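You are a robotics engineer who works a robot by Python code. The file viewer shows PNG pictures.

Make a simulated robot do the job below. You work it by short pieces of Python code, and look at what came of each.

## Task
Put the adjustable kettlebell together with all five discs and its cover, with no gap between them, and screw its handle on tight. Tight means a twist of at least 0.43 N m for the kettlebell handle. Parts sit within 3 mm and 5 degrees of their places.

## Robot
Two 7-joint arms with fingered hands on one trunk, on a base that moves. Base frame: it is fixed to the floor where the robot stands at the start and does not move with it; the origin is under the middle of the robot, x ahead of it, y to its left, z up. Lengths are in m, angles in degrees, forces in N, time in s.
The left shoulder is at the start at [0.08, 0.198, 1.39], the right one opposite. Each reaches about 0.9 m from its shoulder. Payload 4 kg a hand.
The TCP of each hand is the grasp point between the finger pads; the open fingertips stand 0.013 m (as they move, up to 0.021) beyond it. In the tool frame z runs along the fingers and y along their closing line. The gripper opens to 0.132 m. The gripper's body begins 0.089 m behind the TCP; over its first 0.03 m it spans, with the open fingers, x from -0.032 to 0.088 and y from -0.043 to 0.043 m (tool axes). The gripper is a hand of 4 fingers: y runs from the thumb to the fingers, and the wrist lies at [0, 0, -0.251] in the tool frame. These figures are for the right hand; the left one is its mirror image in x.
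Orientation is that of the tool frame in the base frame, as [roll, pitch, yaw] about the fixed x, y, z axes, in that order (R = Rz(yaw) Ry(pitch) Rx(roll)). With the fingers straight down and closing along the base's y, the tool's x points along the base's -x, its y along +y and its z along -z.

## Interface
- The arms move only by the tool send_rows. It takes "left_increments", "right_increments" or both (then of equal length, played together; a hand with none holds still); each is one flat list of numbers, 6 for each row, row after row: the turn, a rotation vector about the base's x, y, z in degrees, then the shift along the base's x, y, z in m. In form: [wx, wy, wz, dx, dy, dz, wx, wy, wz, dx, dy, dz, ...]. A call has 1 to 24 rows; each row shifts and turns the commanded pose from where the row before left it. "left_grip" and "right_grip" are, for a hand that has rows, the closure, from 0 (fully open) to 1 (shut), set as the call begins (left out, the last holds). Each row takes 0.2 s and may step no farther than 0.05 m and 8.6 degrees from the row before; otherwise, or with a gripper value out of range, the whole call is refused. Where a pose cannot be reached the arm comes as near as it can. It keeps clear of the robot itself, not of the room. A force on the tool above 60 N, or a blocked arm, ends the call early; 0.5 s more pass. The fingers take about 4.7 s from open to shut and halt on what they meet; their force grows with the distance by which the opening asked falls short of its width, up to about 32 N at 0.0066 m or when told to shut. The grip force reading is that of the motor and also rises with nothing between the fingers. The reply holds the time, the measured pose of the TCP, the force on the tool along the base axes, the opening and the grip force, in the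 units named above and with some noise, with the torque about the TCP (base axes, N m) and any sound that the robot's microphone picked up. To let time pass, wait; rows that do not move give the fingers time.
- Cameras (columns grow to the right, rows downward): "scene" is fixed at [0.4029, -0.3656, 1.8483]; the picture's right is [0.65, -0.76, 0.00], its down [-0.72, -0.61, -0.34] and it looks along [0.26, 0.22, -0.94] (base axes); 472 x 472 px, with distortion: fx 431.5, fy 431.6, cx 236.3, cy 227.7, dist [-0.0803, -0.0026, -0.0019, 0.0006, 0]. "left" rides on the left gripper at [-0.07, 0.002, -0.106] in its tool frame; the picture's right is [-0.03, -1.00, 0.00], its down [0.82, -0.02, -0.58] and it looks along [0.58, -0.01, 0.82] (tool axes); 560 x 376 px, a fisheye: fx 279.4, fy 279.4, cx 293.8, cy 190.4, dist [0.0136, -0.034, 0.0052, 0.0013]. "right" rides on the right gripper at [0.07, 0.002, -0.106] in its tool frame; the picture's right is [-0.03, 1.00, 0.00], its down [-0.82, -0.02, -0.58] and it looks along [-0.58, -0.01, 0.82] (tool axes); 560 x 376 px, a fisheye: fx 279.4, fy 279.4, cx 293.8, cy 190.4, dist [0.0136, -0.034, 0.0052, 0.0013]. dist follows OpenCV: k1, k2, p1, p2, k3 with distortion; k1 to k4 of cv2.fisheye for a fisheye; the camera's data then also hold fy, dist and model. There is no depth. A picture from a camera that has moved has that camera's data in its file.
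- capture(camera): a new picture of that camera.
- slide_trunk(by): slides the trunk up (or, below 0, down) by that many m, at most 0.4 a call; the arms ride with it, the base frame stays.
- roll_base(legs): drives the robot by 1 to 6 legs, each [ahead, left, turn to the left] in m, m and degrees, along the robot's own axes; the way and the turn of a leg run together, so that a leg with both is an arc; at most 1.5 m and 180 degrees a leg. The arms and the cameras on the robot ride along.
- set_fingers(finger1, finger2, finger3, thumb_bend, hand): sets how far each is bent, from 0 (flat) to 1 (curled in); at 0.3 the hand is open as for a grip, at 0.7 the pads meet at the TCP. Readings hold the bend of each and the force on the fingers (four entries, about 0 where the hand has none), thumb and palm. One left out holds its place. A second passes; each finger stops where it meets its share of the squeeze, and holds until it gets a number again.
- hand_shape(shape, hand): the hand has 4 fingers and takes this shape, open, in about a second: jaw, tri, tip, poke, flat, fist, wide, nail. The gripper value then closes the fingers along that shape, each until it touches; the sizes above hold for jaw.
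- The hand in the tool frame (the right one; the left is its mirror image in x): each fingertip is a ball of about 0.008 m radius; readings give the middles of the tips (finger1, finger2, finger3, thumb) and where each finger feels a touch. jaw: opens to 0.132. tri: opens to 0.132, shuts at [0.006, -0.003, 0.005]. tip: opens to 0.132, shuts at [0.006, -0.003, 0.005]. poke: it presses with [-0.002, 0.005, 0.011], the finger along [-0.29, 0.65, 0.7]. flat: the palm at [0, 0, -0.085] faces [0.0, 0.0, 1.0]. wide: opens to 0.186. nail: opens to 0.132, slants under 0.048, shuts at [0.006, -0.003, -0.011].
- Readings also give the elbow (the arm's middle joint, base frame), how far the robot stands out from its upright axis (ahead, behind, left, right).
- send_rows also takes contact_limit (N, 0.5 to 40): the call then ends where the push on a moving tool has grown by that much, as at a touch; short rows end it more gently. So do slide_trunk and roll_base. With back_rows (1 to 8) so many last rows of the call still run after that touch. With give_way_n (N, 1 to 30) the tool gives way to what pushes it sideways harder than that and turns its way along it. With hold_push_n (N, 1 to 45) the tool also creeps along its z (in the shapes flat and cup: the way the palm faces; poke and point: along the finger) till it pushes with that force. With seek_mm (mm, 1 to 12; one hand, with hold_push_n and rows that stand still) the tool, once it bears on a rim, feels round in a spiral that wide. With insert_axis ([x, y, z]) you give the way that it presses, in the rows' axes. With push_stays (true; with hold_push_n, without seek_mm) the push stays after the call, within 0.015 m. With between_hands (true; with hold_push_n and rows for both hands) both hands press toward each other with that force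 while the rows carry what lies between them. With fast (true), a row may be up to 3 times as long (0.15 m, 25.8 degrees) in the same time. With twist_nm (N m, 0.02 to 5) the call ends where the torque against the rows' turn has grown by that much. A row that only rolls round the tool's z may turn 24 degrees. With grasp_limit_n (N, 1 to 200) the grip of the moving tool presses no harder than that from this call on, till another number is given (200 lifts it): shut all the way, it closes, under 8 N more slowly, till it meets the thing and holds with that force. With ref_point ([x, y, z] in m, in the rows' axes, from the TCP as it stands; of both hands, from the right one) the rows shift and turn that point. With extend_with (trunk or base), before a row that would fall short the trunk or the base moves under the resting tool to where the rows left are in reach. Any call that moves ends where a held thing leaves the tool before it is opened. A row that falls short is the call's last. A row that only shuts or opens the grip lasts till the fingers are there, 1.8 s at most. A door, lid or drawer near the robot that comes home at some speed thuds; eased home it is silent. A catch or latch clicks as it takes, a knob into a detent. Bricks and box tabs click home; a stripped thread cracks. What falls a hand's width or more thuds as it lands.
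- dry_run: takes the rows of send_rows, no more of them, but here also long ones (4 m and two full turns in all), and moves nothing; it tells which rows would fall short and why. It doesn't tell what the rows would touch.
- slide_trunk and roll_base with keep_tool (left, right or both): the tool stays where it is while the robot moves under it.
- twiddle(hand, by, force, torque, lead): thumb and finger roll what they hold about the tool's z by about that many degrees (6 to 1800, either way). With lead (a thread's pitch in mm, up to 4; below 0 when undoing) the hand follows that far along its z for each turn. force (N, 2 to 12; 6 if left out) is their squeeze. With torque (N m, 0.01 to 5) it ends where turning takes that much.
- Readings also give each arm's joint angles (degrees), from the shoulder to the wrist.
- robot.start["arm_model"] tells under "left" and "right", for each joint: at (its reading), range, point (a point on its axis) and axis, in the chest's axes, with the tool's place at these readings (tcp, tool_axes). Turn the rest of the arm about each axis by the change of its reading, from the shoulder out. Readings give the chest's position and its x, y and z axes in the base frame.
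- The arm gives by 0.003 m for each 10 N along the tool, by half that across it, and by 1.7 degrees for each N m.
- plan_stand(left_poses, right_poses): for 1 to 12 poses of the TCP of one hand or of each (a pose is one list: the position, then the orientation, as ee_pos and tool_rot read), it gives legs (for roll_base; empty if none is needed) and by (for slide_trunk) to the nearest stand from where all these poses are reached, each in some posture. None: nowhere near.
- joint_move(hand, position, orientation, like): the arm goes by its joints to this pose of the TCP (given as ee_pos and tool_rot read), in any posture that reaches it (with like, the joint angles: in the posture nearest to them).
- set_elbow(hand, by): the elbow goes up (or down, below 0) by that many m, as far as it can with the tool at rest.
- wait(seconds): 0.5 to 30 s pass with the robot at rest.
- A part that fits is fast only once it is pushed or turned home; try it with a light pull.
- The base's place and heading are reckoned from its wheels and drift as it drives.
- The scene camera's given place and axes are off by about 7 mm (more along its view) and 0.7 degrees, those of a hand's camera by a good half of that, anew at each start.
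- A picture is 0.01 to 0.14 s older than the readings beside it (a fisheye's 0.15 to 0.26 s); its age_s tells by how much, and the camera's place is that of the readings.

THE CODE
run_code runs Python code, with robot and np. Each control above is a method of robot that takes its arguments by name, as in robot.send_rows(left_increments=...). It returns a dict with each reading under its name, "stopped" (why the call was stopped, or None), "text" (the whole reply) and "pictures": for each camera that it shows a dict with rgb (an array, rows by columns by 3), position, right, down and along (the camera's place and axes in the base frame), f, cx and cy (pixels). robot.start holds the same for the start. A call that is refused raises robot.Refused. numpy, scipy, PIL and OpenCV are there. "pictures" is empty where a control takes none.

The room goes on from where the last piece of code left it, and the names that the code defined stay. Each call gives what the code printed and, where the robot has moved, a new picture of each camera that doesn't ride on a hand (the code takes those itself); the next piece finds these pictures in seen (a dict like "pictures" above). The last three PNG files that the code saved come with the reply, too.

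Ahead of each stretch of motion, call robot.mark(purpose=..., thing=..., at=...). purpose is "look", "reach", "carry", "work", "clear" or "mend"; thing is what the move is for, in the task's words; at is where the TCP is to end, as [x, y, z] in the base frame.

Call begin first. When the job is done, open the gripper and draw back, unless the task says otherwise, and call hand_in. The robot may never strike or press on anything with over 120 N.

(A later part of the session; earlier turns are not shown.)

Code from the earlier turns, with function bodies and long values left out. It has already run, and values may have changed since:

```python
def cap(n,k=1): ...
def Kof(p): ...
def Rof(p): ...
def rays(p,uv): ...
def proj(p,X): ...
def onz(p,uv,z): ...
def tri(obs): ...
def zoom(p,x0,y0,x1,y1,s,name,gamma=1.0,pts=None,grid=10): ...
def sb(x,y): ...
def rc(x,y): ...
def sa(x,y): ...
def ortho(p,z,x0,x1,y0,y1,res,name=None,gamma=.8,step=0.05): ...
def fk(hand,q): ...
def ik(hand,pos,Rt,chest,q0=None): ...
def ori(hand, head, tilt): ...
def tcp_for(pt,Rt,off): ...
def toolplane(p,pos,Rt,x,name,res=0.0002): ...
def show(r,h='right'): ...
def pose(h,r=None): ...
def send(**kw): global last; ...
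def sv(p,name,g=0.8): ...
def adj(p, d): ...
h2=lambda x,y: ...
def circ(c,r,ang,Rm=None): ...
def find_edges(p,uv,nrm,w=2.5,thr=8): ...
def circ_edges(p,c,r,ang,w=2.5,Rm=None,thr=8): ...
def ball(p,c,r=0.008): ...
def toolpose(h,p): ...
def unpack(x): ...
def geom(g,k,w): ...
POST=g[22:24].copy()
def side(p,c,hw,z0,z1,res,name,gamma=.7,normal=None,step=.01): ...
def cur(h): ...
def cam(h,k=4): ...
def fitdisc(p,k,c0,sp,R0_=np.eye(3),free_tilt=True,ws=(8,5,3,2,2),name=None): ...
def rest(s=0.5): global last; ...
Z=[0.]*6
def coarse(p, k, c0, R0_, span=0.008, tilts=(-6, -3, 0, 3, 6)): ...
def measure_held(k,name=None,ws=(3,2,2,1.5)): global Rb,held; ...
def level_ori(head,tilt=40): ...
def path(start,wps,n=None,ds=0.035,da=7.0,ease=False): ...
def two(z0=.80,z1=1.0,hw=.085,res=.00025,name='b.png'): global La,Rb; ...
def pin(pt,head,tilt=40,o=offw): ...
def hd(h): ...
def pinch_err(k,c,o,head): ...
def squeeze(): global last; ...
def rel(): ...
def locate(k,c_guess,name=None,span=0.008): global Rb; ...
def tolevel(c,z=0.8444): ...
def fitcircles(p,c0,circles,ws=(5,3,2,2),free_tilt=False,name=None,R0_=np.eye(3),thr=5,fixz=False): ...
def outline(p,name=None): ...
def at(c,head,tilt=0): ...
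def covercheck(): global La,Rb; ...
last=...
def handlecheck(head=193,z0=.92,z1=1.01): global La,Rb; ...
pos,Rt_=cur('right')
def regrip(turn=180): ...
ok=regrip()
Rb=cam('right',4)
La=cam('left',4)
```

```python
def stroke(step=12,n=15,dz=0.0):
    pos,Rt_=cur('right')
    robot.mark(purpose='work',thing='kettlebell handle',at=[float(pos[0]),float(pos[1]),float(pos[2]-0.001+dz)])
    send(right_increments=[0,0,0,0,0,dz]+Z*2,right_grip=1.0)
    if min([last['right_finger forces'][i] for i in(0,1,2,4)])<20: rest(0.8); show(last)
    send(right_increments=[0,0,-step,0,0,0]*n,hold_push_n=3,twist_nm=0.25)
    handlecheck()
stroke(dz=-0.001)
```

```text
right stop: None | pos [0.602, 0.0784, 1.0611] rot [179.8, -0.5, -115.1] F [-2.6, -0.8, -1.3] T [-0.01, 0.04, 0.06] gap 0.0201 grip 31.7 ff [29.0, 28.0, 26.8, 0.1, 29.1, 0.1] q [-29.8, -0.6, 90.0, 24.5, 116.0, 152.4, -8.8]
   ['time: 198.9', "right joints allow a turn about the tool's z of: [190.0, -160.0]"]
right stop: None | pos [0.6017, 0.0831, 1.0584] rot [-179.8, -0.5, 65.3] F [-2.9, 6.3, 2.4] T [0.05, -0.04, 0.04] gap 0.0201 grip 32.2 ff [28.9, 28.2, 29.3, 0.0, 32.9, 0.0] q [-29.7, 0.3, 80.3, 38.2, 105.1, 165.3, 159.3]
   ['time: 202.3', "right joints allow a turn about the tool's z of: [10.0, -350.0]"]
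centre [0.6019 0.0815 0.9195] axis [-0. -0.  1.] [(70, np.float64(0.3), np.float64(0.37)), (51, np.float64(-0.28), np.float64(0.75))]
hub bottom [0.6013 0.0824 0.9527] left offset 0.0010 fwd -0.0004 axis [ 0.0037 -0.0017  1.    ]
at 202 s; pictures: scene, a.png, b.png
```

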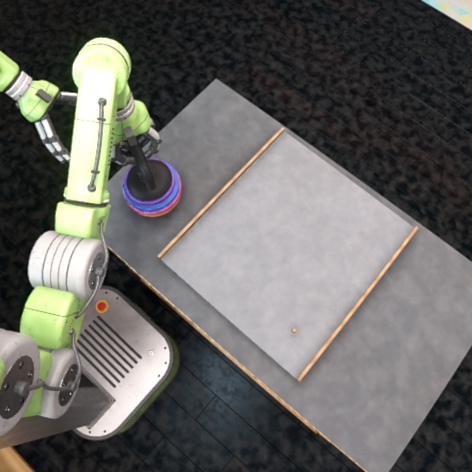

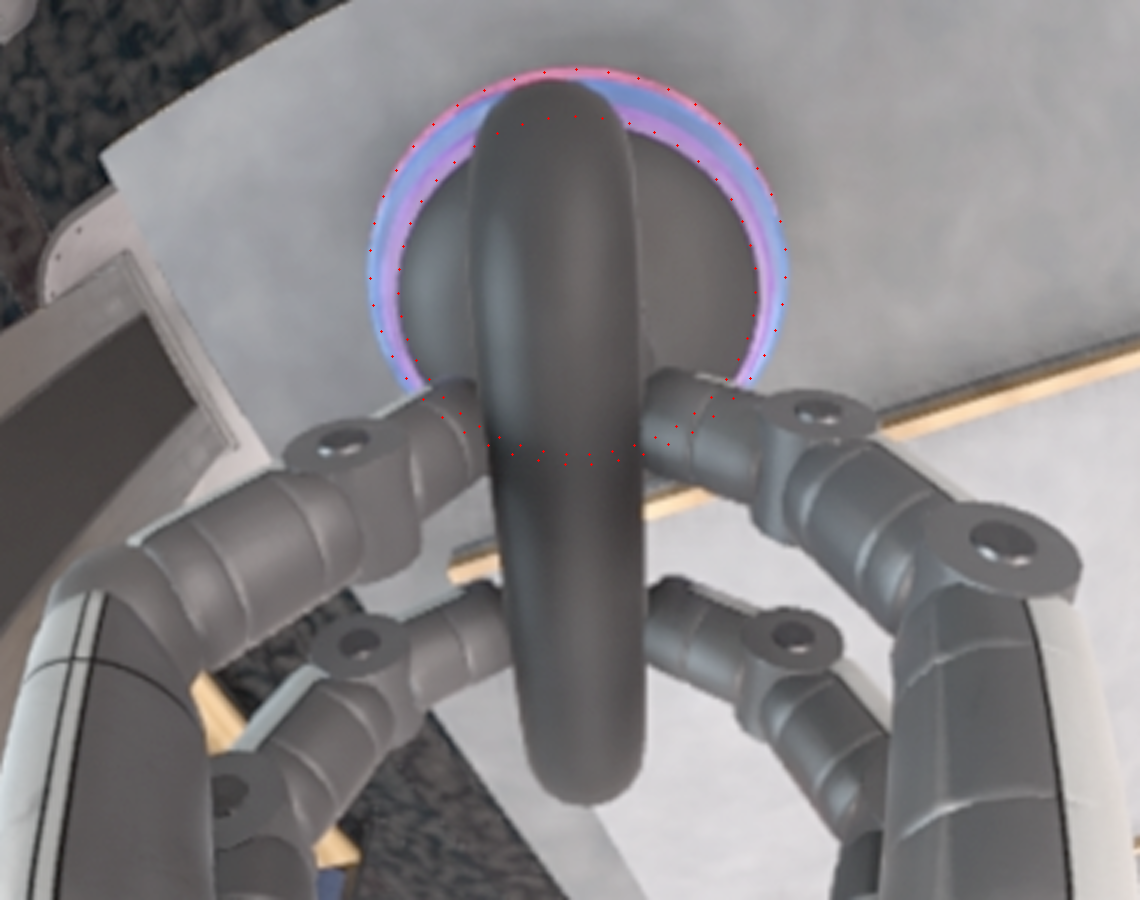

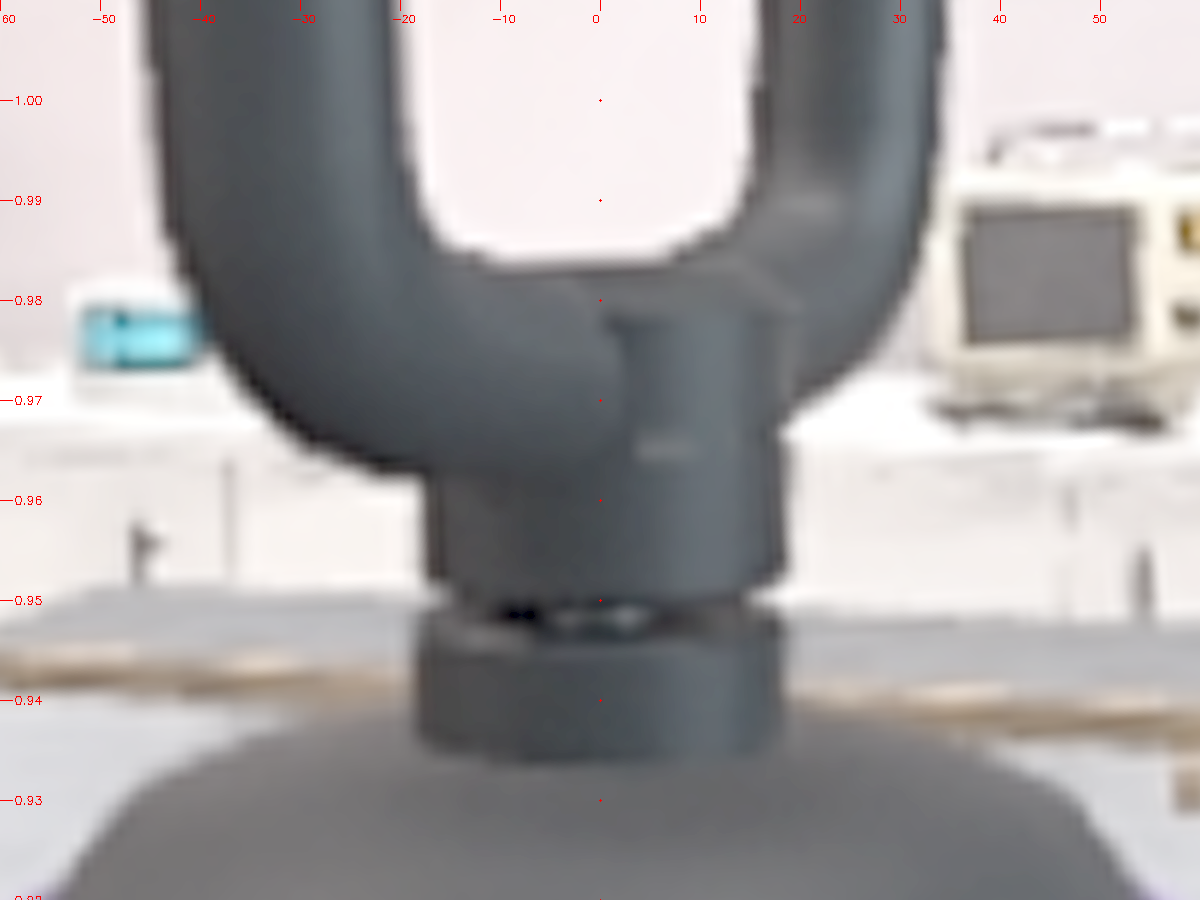

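```python
if regrip(): stroke(dz=-0.001)
```

```text
every row is in reach
right fingertips at the last pose, as now bent (base frame): [[0.58, 0.069, 1.072], [0.595, 0.102, 1.072], [0.623, 0.089, 1.072], [0.609, 0.056, 1.072]]
right stop: None | pos [0.6008, 0.0817, 1.0582] rot [-179.7, -0.6, 65.2] F [0.2, 0.4, 0.3] T [-0.01, 0.0, 0.01] gap 0.0385 grip 0.0 ff [0.0, 0.0, 0.0, 0.0, 0.0, 0.0] q [-29.9, 0.4, 80.0, 38.3, 105.5, 164.9, 159.9]
   ['time: 205.2', "right joints allow a turn about the tool's z of: [10.0, -350.0]"]
free at [ 0.0003 -0.0011 -0.0018]
right stop: None | pos [0.601, 0.0784, 1.0755] rot [179.7, -0.6, -115.0] F [-0.3, -0.5, 0.9] T [-0.01, -0.02, 0.0] gap 0.0385 grip 0.1 ff [0.1, 0.0, 0.0, 0.0, 0.1, 0.0] q [-29.8, 0.9, 92.6, 21.0, 114.5, 154.2, -10.5]
   ['time: 207.8', "right joints allow a turn about the tool's z of: [190.0, -160.0]"]
dz -0.017727652139602812
right stop: None | pos [0.6023, 0.0789, 1.0579] rot [179.7, -0.6, -115.2] F [-0.2, -0.7, 0.3] T [-0.02, -0.03, -0.02] gap 0.0385 grip 0.1 ff [0.0, 0.0, 0.1, 0.1, 0.0, 0.0] q [-29.8, -0.3, 89.3, 24.8, 116.4, 151.9, -8.4]
   ['time: 208.9', "right joints allow a turn about the tool's z of: [190.0, -170.0]"]
right stop: None | pos [0.6042, 0.0785, 1.0534] rot [179.7, -0.7, -115.3] F [-0.8, 0.0, -3.9] T [-0.04, 0.0, 0.0] gap 0.0168 grip 31.9 ff [25.9, 24.5, 25.3, 0.0, 25.7, 0.0] q [-29.8, -0.8, 88.8, 25.5, 116.8, 151.4, -8.0]
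   ['time: 211.1', "right joints allow a turn about the tool's z of: [190.0, -170.0]"]
right stop: stopped in row 9 (right hand): the held thing left the tool; the commanded pose is now the measured one | pos [0.6037, 0.0781, 1.0339] rot [-180.0, -0.2, 154.8] F [-1.0, -1.1, -2.1] T [0.02, -0.04, 0.04] gap 0.0066 grip 32.0 ff [0.0, 0.0, 0.1, 0.0, 2.9, 0.0] q [-29.5, 0.6, 73.0, 44.2, 106.9, 162.9, 71.6]
   ['time: 213.4', "right joints allow a turn about the tool's z of: [100.0, -260.0]", 'stopped in row 9 (right hand): the held thing left the tool; the commanded pose is now the measured one']
centre [0.6023 0.0807 0.9195] axis [-0.  0.  1.] [(47, np.float64(-0.21), np.float64(0.35)), (47, np.float64(0.18), np.float64(0.18))]
hub bottom [0.6046 0.0771 0.925 ] left offset -0.0040 fwd 0.0014 axis [-0.0055  0.0038  1.    ]
at 215 s; pictures: scene, a.png, b.png
```

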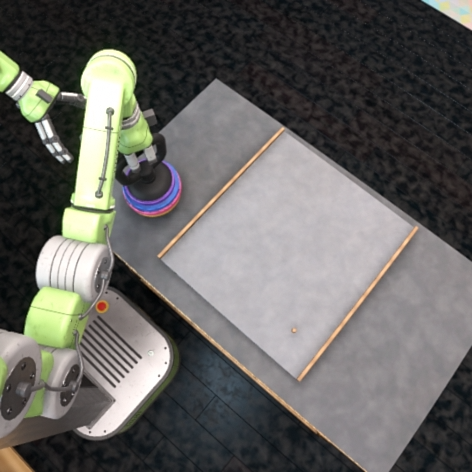

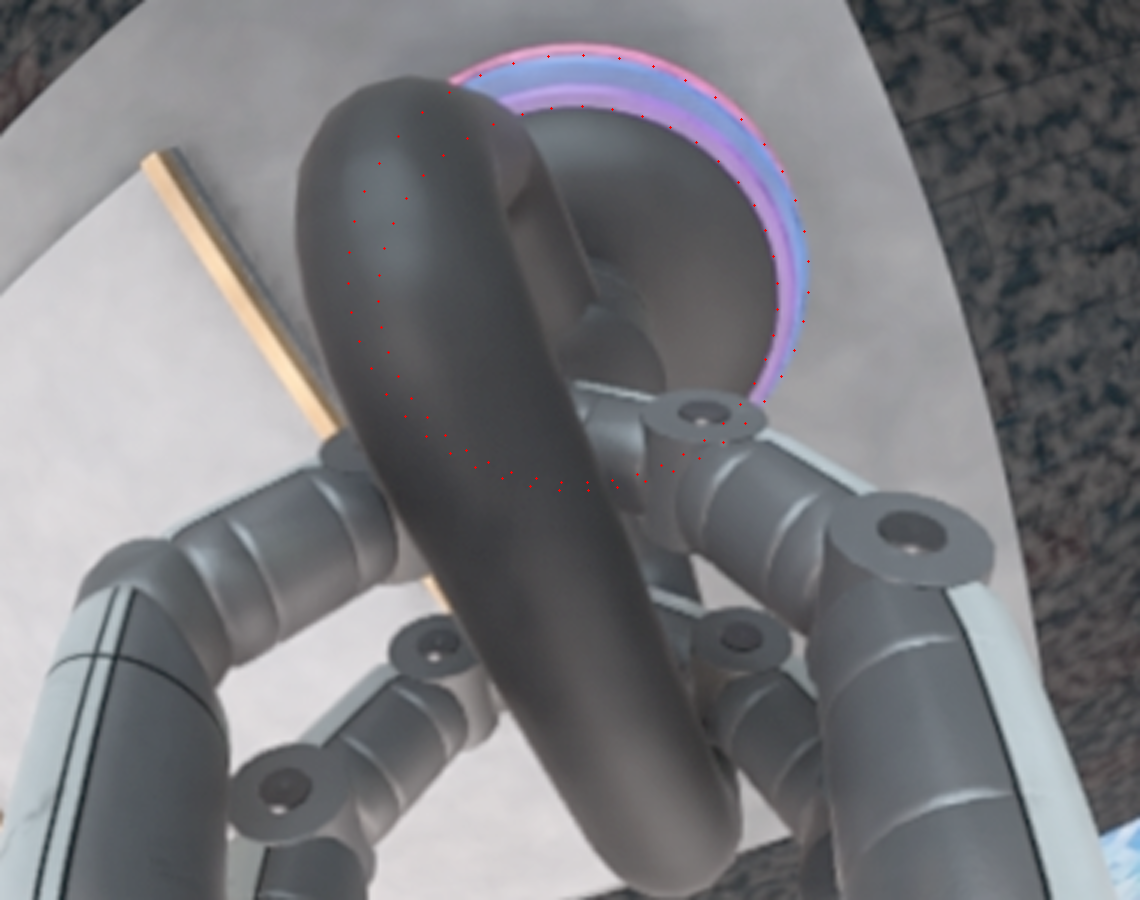

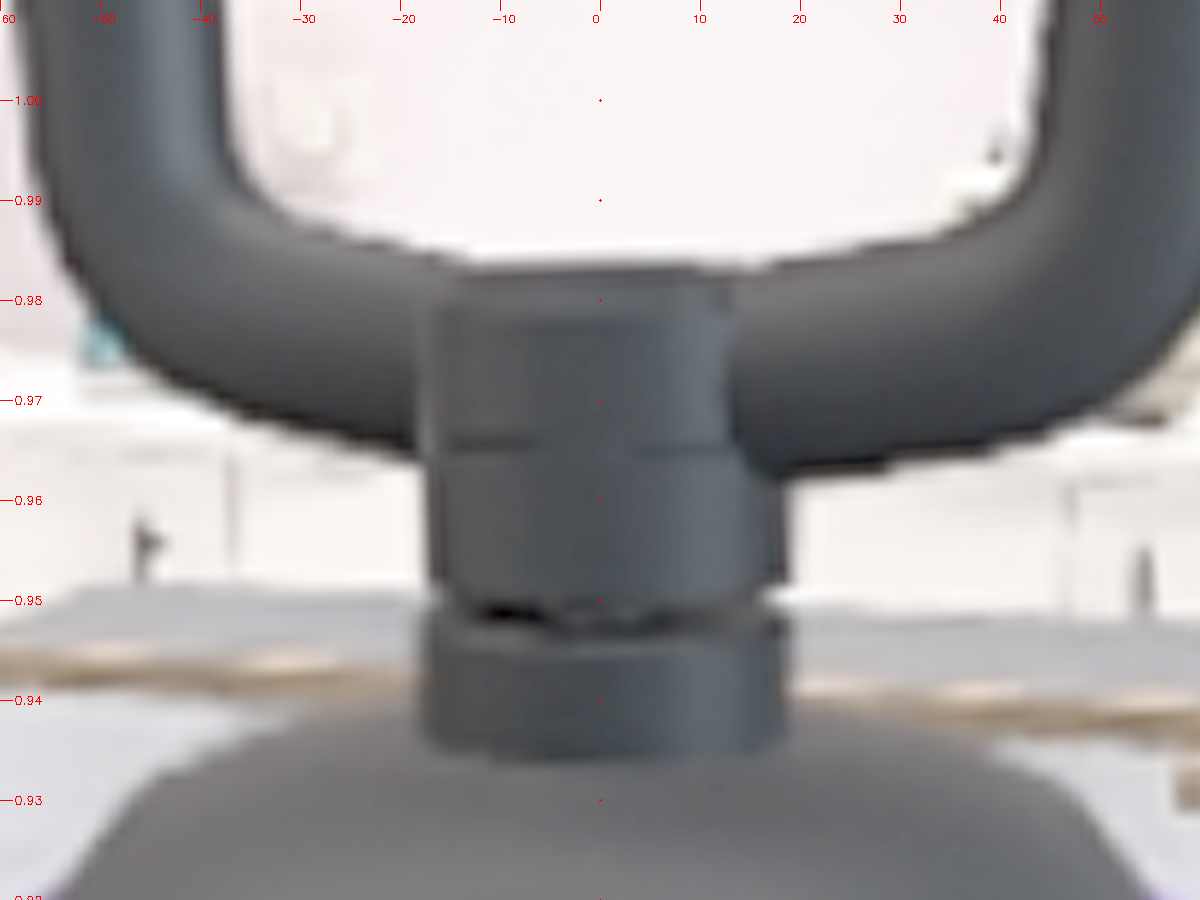

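```python
def barfit(z,name='c.png'):
    global Rb
    Rb=cam('right',4); return ortho(Rb,z,.52,.69,0.0,.165,.0002,name,.5,step=.02)
barfit(1.056); pos,Rt_=cur('right'); print(pos,np.degrees(np.arctan2(-Rt_[1,0],-Rt_[0,0])))
La=cam('left',4); side(La,POST,.085,.90,1.10,.0002,'b.png',.6);
```

```text
[0.6038 0.0774 1.0323] -25.11321672727071
at 218 s; pictures: c.png, b.png
```

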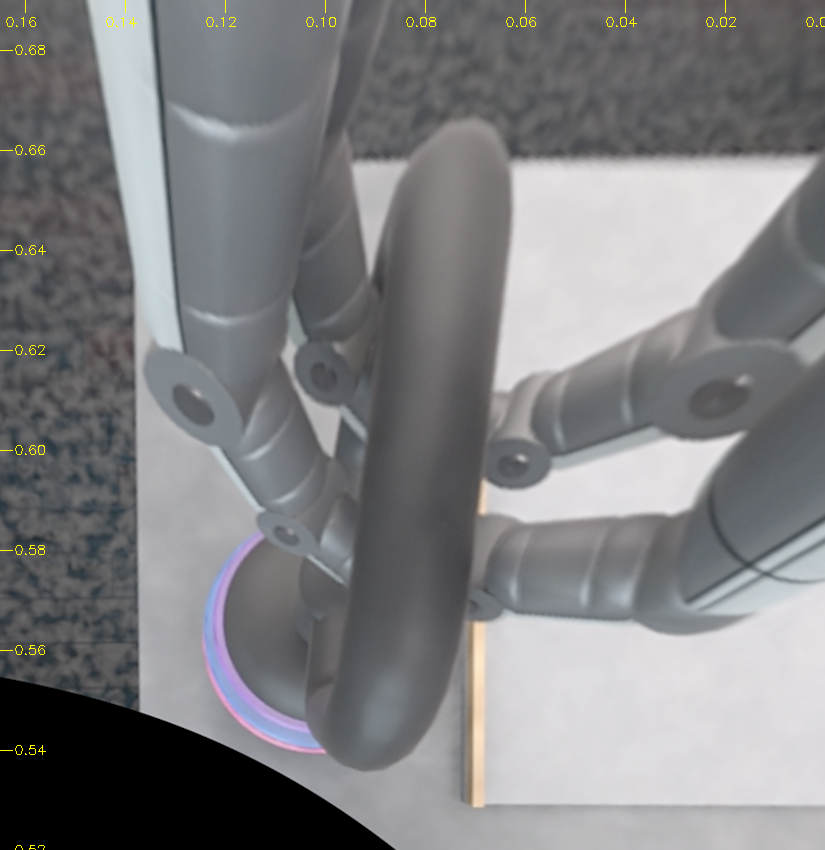

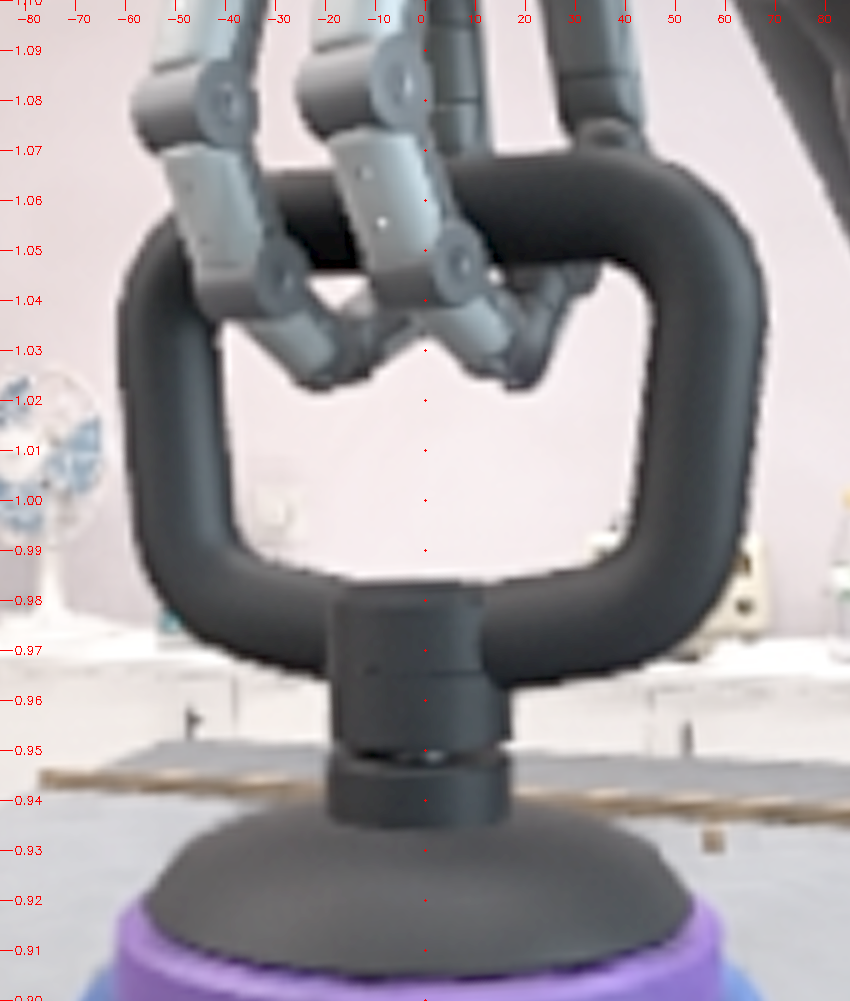

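```python
robot.mark(purpose='mend',thing='kettlebell handle',at=[0.6015,0.080,1.0615])
send(right_increments=[0,0,6.3,-0.0007,0.0008,0.0005]*3+Z*4,right_grip=1-0.040/0.186)
if last['right_finger_gap']<0.036: rest(); show(last)
pos,Rt_=cur('right'); up=1.088-pos[2]
rows=[0,0,0,0,0,up/3]*3+[0,0,22.5,0,0,0]*8+[0,0,0,0,0,-0.008]
d=robot.dry_run(right_increments=rows)['text']; print(d)
if d.startswith('every') and last['right_finger_gap']>0.036:
    send(right_increments=rows+Z*2)
    barfit(1.057); pos,Rt_=cur('right'); print(pos,np.degrees(np.arctan2(-Rt_[1,0],-Rt_[0,0])),Rt_[:,2])
    sv(Rb,'a.png')
```

```text
right stop: None | pos [0.6026, 0.0798, 1.0344] rot [180.0, 0.0, 173.8] F [0.1, 0.3, -0.2] T [-0.03, 0.01, 0.01] gap 0.0396 grip 0.0 ff [0.1, 0.0, 0.0, 0.0, 0.0, 0.0] q [-29.9, -1.5, 79.0, 37.6, 115.1, 153.7, 61.3]
   ['time: 219.8', "right joints allow a turn about the tool's z of: [120.0, -240.0]"]
every row is in reach
right fingertips at the last pose, as now bent (base frame): [[0.617, 0.051, 1.076], [0.581, 0.055, 1.076], [0.587, 0.111, 1.076], [0.623, 0.107, 1.075]]
right stop: None | pos [0.6007, 0.0804, 1.0815] rot [179.7, 0.0, -6.2] F [0.4, 0.0, 0.0] T [0.03, 0.01, 0.0] gap 0.039 grip 0.1 ff [0.0, 0.0, 0.0, 0.0, 0.0, 0.0] q [-30.1, 0.9, 93.7, 21.0, 113.0, 155.7, -120.4]
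   ['time: 222.7', "right joints allow a turn about the tool's z of: [300.0, -50.0]"]
[0.6    0.0796 1.0819] 173.83020601189466 [ 0.0004 -0.0041 -1.    ]
at 223 s; pictures: scene, c.png, a.png
```

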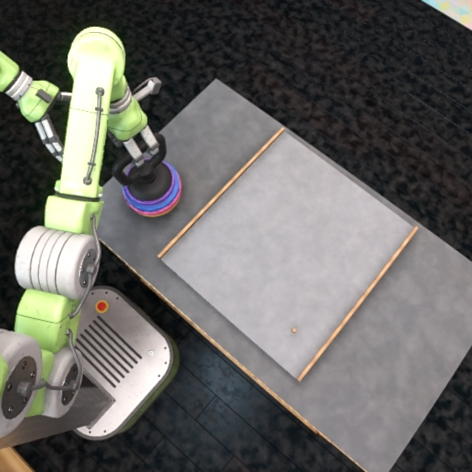

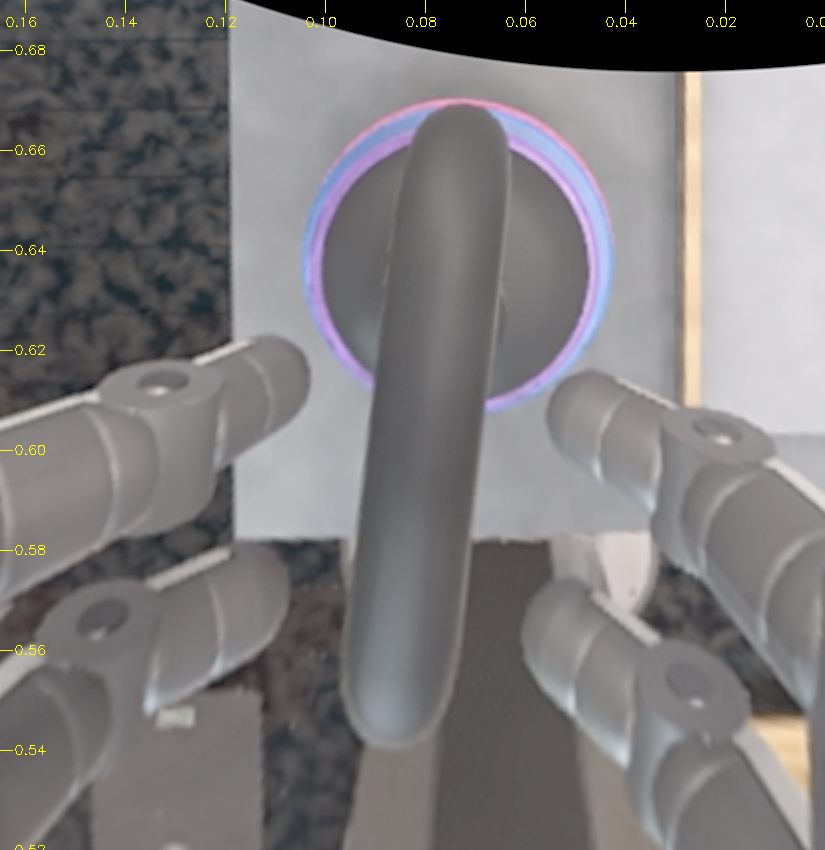

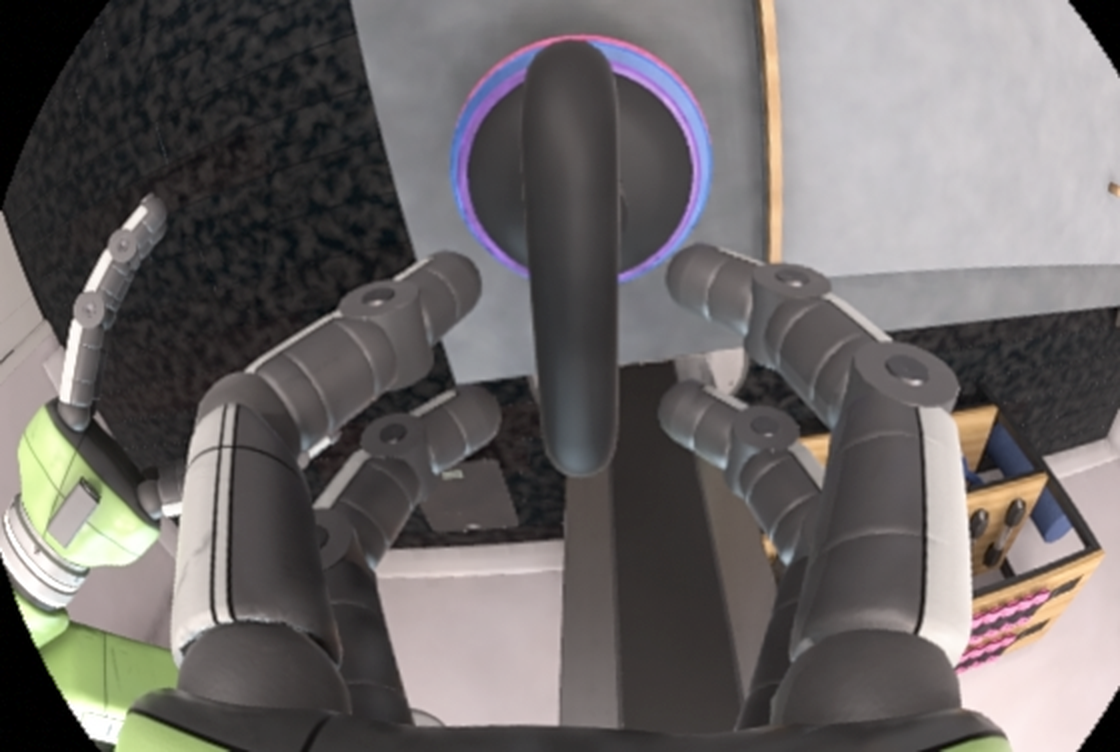

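```python
send(right_increments=[0,0,0,0.0003,0,-0.0047]*4,contact_limit=5)
robot.mark(purpose='work',thing='kettlebell handle',at=[0.6015,0.080,1.0595])
send(right_increments=Z*2,right_grip=1.0)
print(last['right_fingertips'],last['right_touch'])
Rb=cam('right',4); sv(Rb,'c.png')
if last['right_finger_gap']>0.0193:
    send(right_increments=([0,0,-8,0,0,-0.0006]+[0,0,-12.5,0,0,0]*7)*3,twist_nm=0.25)
    handlecheck()
```

```text
right stop: None | pos [0.6027, 0.0788, 1.0616] rot [179.7, 0.0, -6.4] F [-0.9, -0.3, 0.7] T [-0.04, 0.01, 0.0] gap 0.039 grip 0.1 ff [0.0, 0.0, 0.0, 0.1, 0.1, 0.0] q [-30.0, -0.5, 90.1, 25.0, 115.2, 153.1, -118.1]
   ['time: 223.9', "right joints allow a turn about the tool's z of: [300.0, -60.0]"]
right stop: None | pos [0.6021, 0.0802, 1.062] rot [179.7, 0.0, -6.2] F [-1.1, 3.4, 0.6] T [0.0, -0.04, 0.02] gap 0.0176 grip 32.1 ff [30.1, 27.9, 27.7, 0.1, 33.1, 0.1] q [-30.0, -0.6, 90.0, 25.2, 115.4, 153.0, -118.1]
   ['time: 225.6', "right joints allow a turn about the tool's z of: [300.0, -60.0]"]
[[0.0178, 0.016, 0.0048], [-0.0175, 0.0158, 0.0043], [-0.0176, -0.0157, 0.0045], [0.0176, -0.0159, 0.0052]] [[0.018, 0.0122, 0.005], [-0.018, 0.0111, 0.0042], [-0.0176, -0.012, 0.0042], [0.0179, -0.0109, 0.0055]]
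at 226 s; pictures: scene, c.png
```

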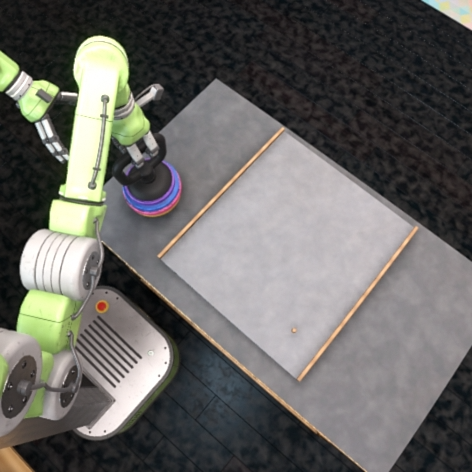

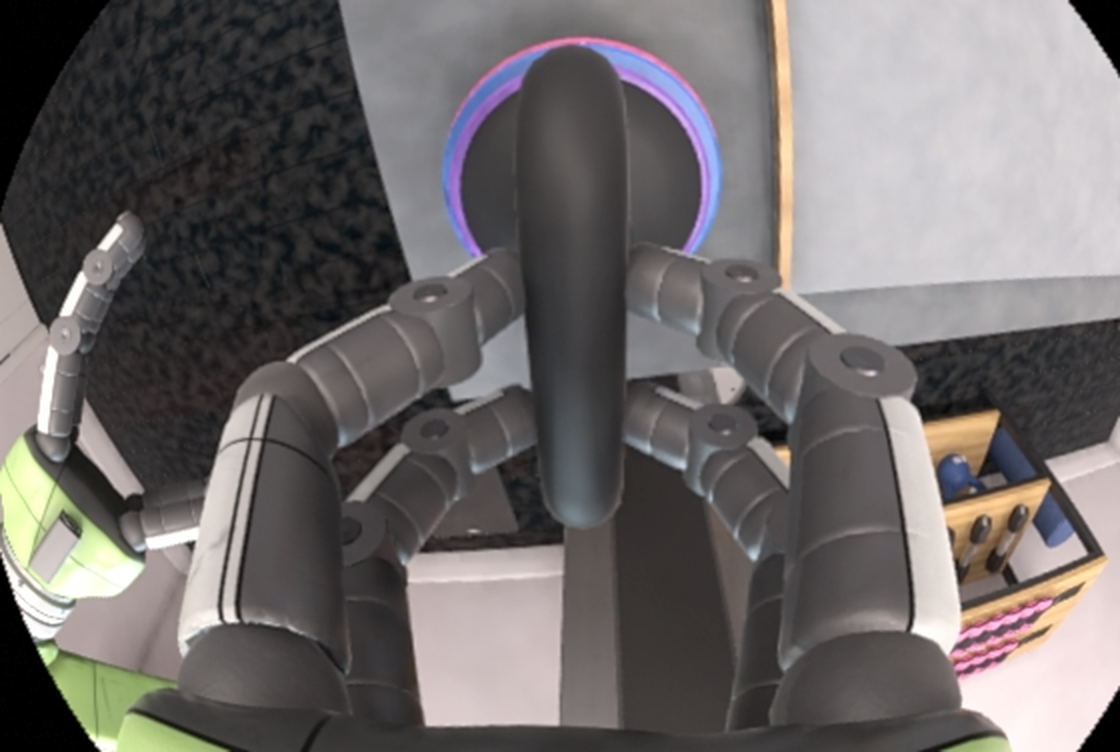

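```python
send(right_increments=([0,0,-8,0,0.0001,-0.0006]+[0,0,-12.5,0,0,0]*7)*3,twist_nm=0.25)
print(last['right_fingertips'])
handlecheck()
```

```text
right stop: None | pos [0.6012, 0.0807, 1.0586] rot [-179.8, -0.3, 66.9] F [-3.9, -3.0, 0.5] T [-0.05, -0.01, 0.06] gap 0.0176 grip 32.0 ff [30.8, 30.2, 29.6, 0.0, 34.2, 0.0] q [-29.9, 0.8, 79.4, 38.3, 105.0, 165.0, 157.9]
   ['time: 231.1', "right joints allow a turn about the tool's z of: [10.0, -340.0]"]
[[0.0178, 0.016, 0.0048], [-0.0175, 0.0158, 0.0043], [-0.0176, -0.0157, 0.0045], [0.0176, -0.0159, 0.0052]]
centre [0.6026 0.0813 0.9195] axis [-0.  0.  1.] [(63, np.float64(0.27), np.float64(0.69)), (60, np.float64(0.51), np.float64(0.55))]
hub bottom [0.601  0.0805 0.9524] left offset -0.0004 fwd -0.0017 axis [0.0057 0.0015 1.    ]
at 231 s; pictures: scene, a.png, b.png
```

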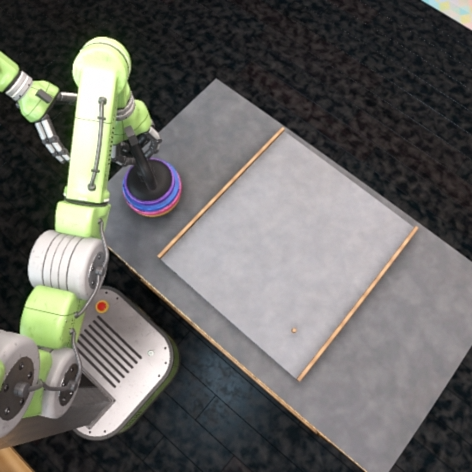

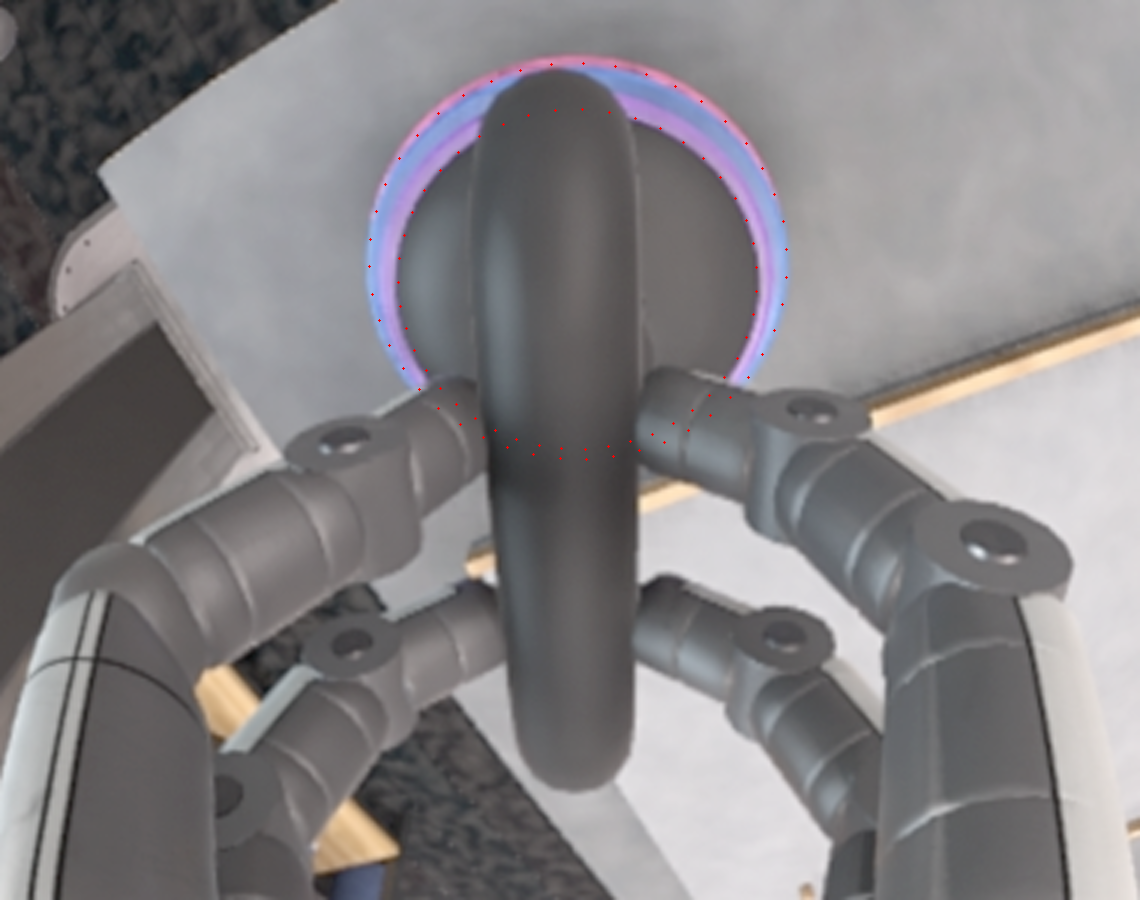

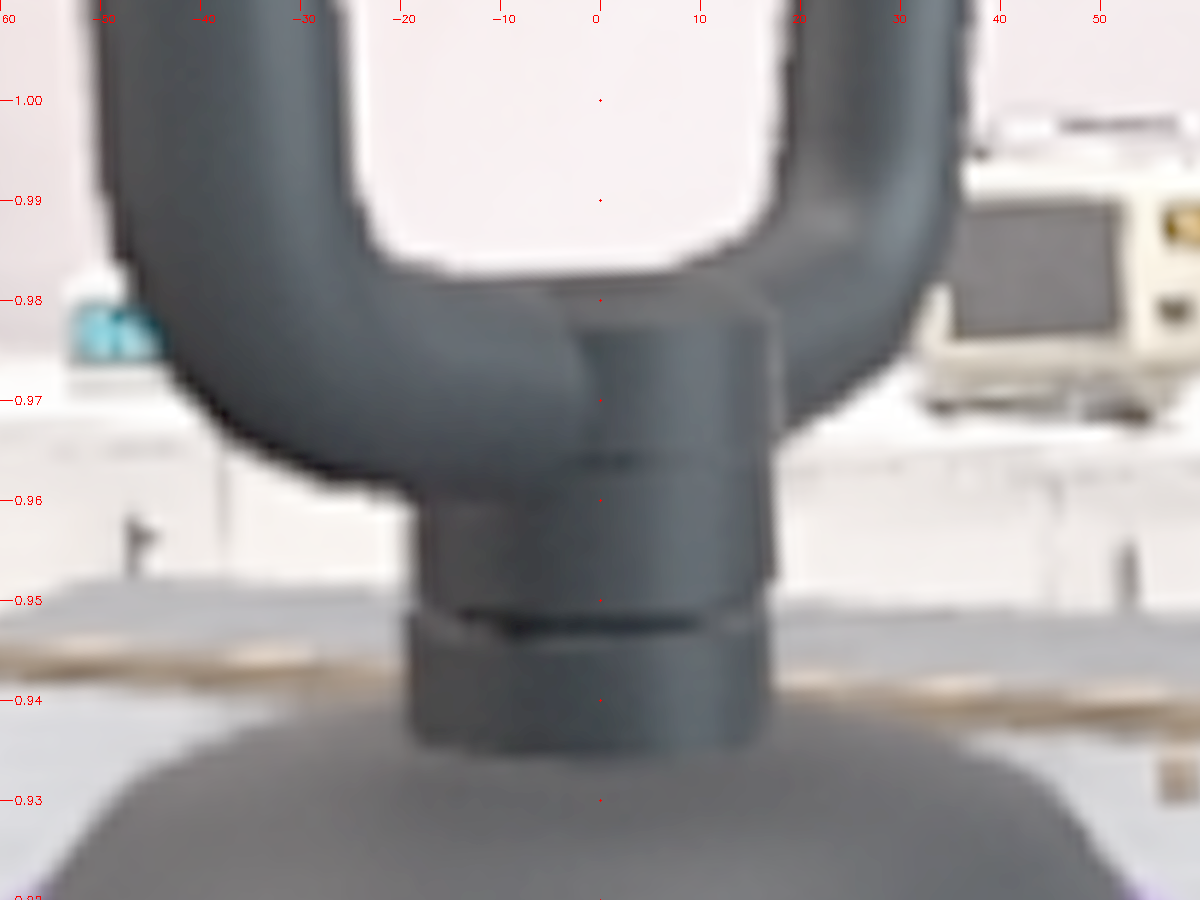

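```python
def regrip2():
    pos,Rt_=cur('right')
    robot.mark(purpose='reach',thing='kettlebell handle',at=[float(v) for v in pos])
    send(right_increments=Z,right_grip=1-0.038/0.186)
    if max(last['right_finger forces'])>1.5: rest(); show(last)
    if max(last['right_finger forces'])>1.5: return False
    send(right_increments=[0,0,0,0,0,0.015]+[0,0,0,0,0,0.013]+[0,0,22.5,0,0,0]*8+[0,0,0,0,0,-0.008]+[0,0,0,0,0,-0.012]+[0,0,0,0,0,-0.008])
    if last['stopped']: return False
    robot.mark(purpose='work',thing='kettlebell handle',at=[float(pos[0]),float(pos[1]),float(pos[2]-.001)])
    send(right_increments=Z*2,right_grip=1.0); t=np.array(last['right_fingertips']); print(t.tolist(),cur('right')[0]-pos)
    return np.abs(t[:,1]).mean()>0.015 and min([last['right_finger forces'][i] for i in(0,1,2,4)])>20
if regrip2():
    send(right_increments=[0,0,-7.5,0,0,-0.00004]*24,twist_nm=0.25)
    print(last['right_fingertips']); handlecheck()
```

```text
right stop: None | pos [0.6012, 0.0806, 1.0587] rot [-179.7, -0.3, 66.9] F [0.0, 0.0, -0.7] T [-0.01, -0.03, -0.02] gap 0.0379 grip 0.0 ff [0.0, 0.0, 0.0, 0.1, 0.1, 0.1] q [-29.9, 0.5, 79.9, 38.2, 104.9, 165.1, 157.9]
   ['time: 233.1', "right joints allow a turn about the tool's z of: [10.0, -340.0]"]
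right stop: None | pos [0.6022, 0.0811, 1.0621] rot [179.8, -0.2, -112.8] F [-0.4, 0.2, 0.2] T [0.01, -0.03, -0.02] gap 0.0385 grip 0.2 ff [0.0, 0.0, 0.0, 0.0, 0.0, 0.0] q [-30.1, -0.5, 89.3, 25.3, 116.5, 151.9, -10.4]
   ['time: 236.2', "right joints allow a turn about the tool's z of: [190.0, -160.0]"]
right stop: None | pos [0.6018, 0.0819, 1.0598] rot [179.9, -0.4, -112.8] F [1.7, -0.5, 0.2] T [-0.06, 0.04, 0.03] gap 0.0182 grip 32.2 ff [28.6, 28.3, 28.1, 0.0, 30.6, 0.0] q [-30.1, -0.7, 89.1, 25.5, 116.5, 151.7, -10.3]
   ['time: 237.7', "right joints allow a turn about the tool's z of: [190.0, -160.0]"]
[[0.0176, 0.0157, 0.0048], [-0.0183, 0.0158, 0.0041], [-0.0185, -0.0161, 0.0051], [0.019, -0.0149, 0.0039]] [ 0.0006  0.0011 -0.002 ]
right stop: None | pos [0.6015, 0.08, 1.0587] rot [-179.7, 0.0, 67.2] F [-5.9, -4.3, 0.4] T [0.07, -0.05, 0.05] gap 0.0185 grip 31.9 ff [28.4, 29.1, 28.5, 0.0, 33.1, 0.0] q [-29.8, 0.3, 79.7, 37.6, 107.4, 162.5, 160.0]
   ['time: 243.0', "right joints allow a turn about the tool's z of: [10.0, -340.0]"]
[[0.0189, 0.0161, 0.0042], [-0.0183, 0.0158, 0.0041], [-0.0185, -0.0161, 0.0051], [0.0192, -0.016, 0.0059]]
centre [0.6023 0.0813 0.9195] axis [ 0. -0.  1.] [(73, np.float64(0.55), np.float64(0.67)), (61, np.float64(0.4), np.float64(0.54))]
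hub bottom [0.6009 0.0791 0.9504] left offset -0.0018 fwd -0.0019 axis [0.0096 0.0051 0.9999]
at 243 s; pictures: scene, a.png, b.png
```

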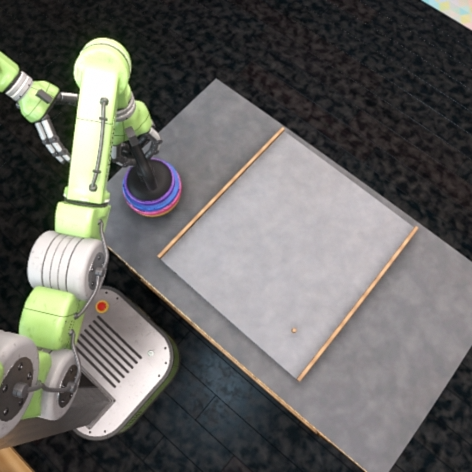

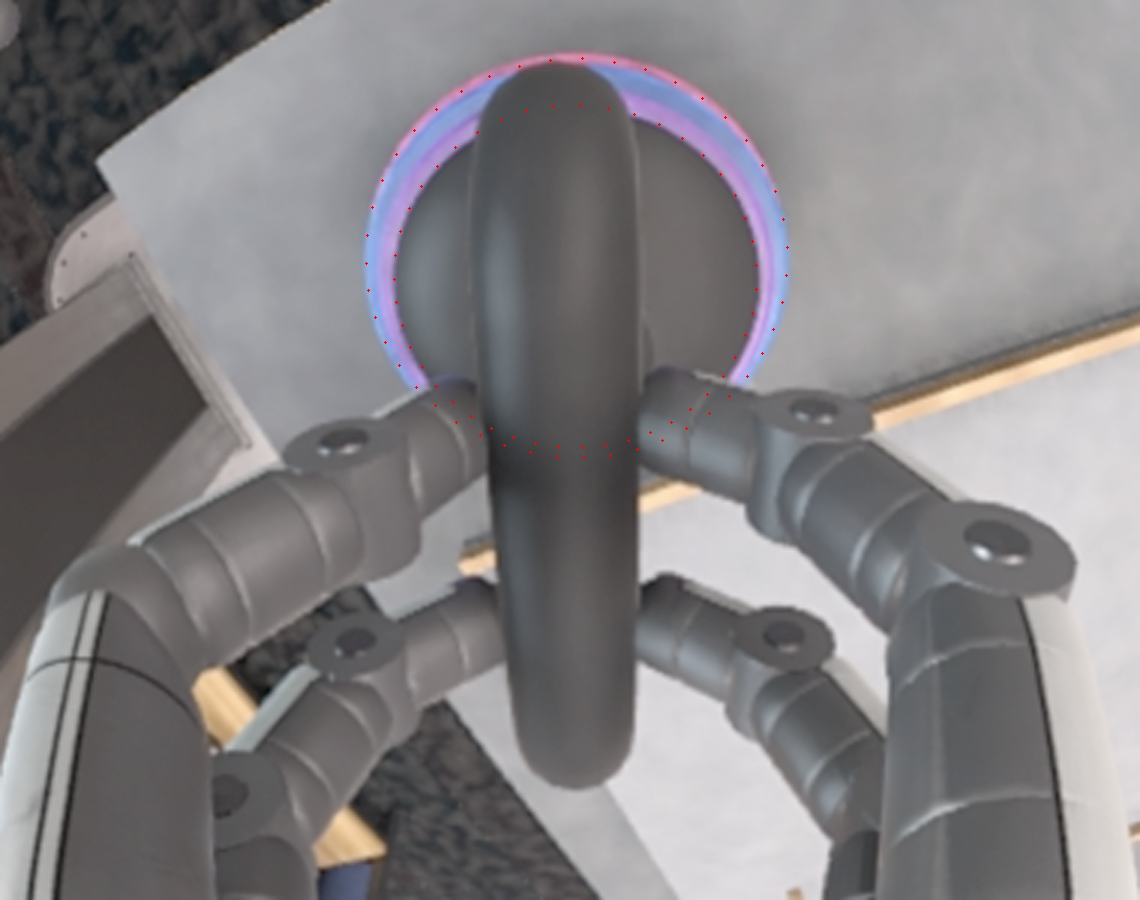

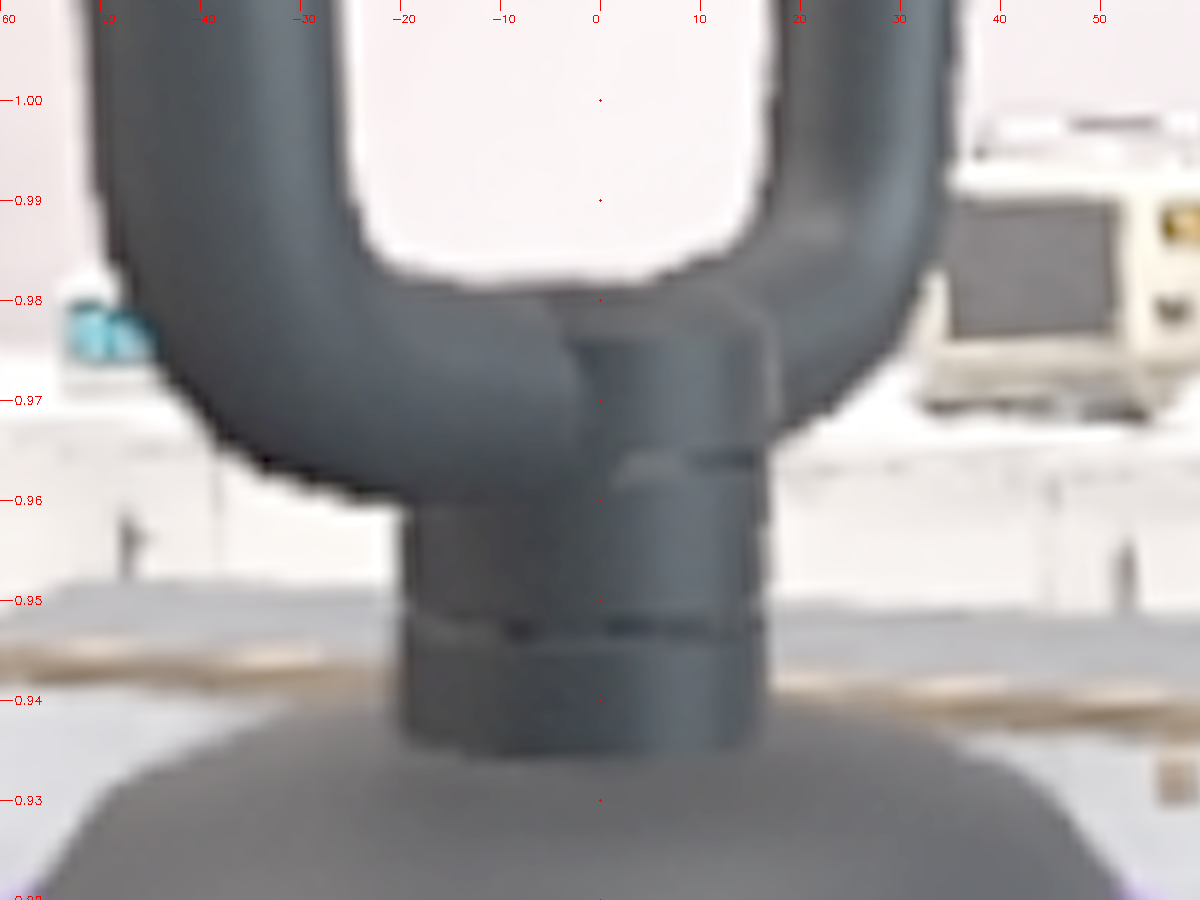

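```python
if regrip2():
    send(right_increments=[0,0,-7.5,-0.00002,-0.00002,-0.00004]*24,twist_nm=0.22)
    print(last['right_fingertips']); handlecheck()
```

```text
right stop: None | pos [0.6015, 0.0804, 1.0584] rot [-179.7, -0.2, 67.0] F [0.6, -0.3, -0.4] T [-0.01, 0.01, -0.03] gap 0.0381 grip 0.0 ff [0.0, 0.0, 0.1, 0.0, 0.1, 0.0] q [-29.8, -0.1, 79.8, 38.1, 107.4, 162.6, 160.1]
   ['time: 245.1', "right joints allow a turn about the tool's z of: [10.0, -350.0]"]
right stop: None | pos [0.6034, 0.0821, 1.06] rot [179.7, -0.1, -113.0] F [-0.4, -0.2, 0.4] T [-0.01, 0.02, 0.01] gap 0.0381 grip 0.0 ff [0.0, 0.0, 0.0, 0.0, 0.0, 0.1] q [-30.0, -0.5, 88.6, 25.6, 117.5, 150.8, -9.4]
   ['time: 247.9', "right joints allow a turn about the tool's z of: [190.0, -170.0]"]
right stop: None | pos [0.603, 0.0809, 1.0598] rot [179.8, -0.1, -113.0] F [1.1, 0.2, 0.4] T [-0.05, -0.02, 0.1] gap 0.0192 grip 32.4 ff [28.6, 28.2, 27.4, 0.0, 30.2, 0.0] q [-30.0, -0.8, 88.6, 25.8, 117.6, 150.7, -9.3]
   ['time: 249.5', "right joints allow a turn about the tool's z of: [190.0, -170.0]"]
[[0.0177, 0.0169, 0.0043], [-0.0173, 0.0176, 0.0035], [-0.018, -0.0146, 0.0058], [0.0184, -0.0147, 0.0036]] [0.001  0.004  0.0005]
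right stop: stopped in row 12 (right hand): the torque grew by the amount asked; the commanded pose is now the measured one | pos [0.6039, 0.0797, 1.0589] rot [180.0, -0.4, 171.6] F [-0.7, -0.9, 0.3] T [-0.02, -0.01, -0.08] gap 0.0192 grip 32.1 ff [31.2, 29.4, 31.4, 0.0, 30.9, 0.0] q [-29.7, -0.3, 82.2, 33.9, 112.4, 156.9, 60.6]
   ['time: 252.3', "right joints allow a turn about the tool's z of: [110.0, -240.0]", 'stopped in row 12 (right hand): the torque grew by the amount asked; the commanded pose is now the measured one']
[[0.0177, 0.0169, 0.0043], [-0.0186, 0.016, 0.0041], [-0.018, -0.0146, 0.0058], [0.0184, -0.0147, 0.0036]]
centre [0.6007 0.0796 0.9195] axis [-0.  0.  1.] [(73, np.float64(0.1), np.float64(0.43)), (51, np.float64(0.47), np.float64(0.47))]
hub bottom [0.6026 0.0788 0.9522] left offset -0.0012 fwd 0.0017 axis [-0.0003  0.0027  1.    ]
at 252 s; pictures: scene, a.png, b.png
```

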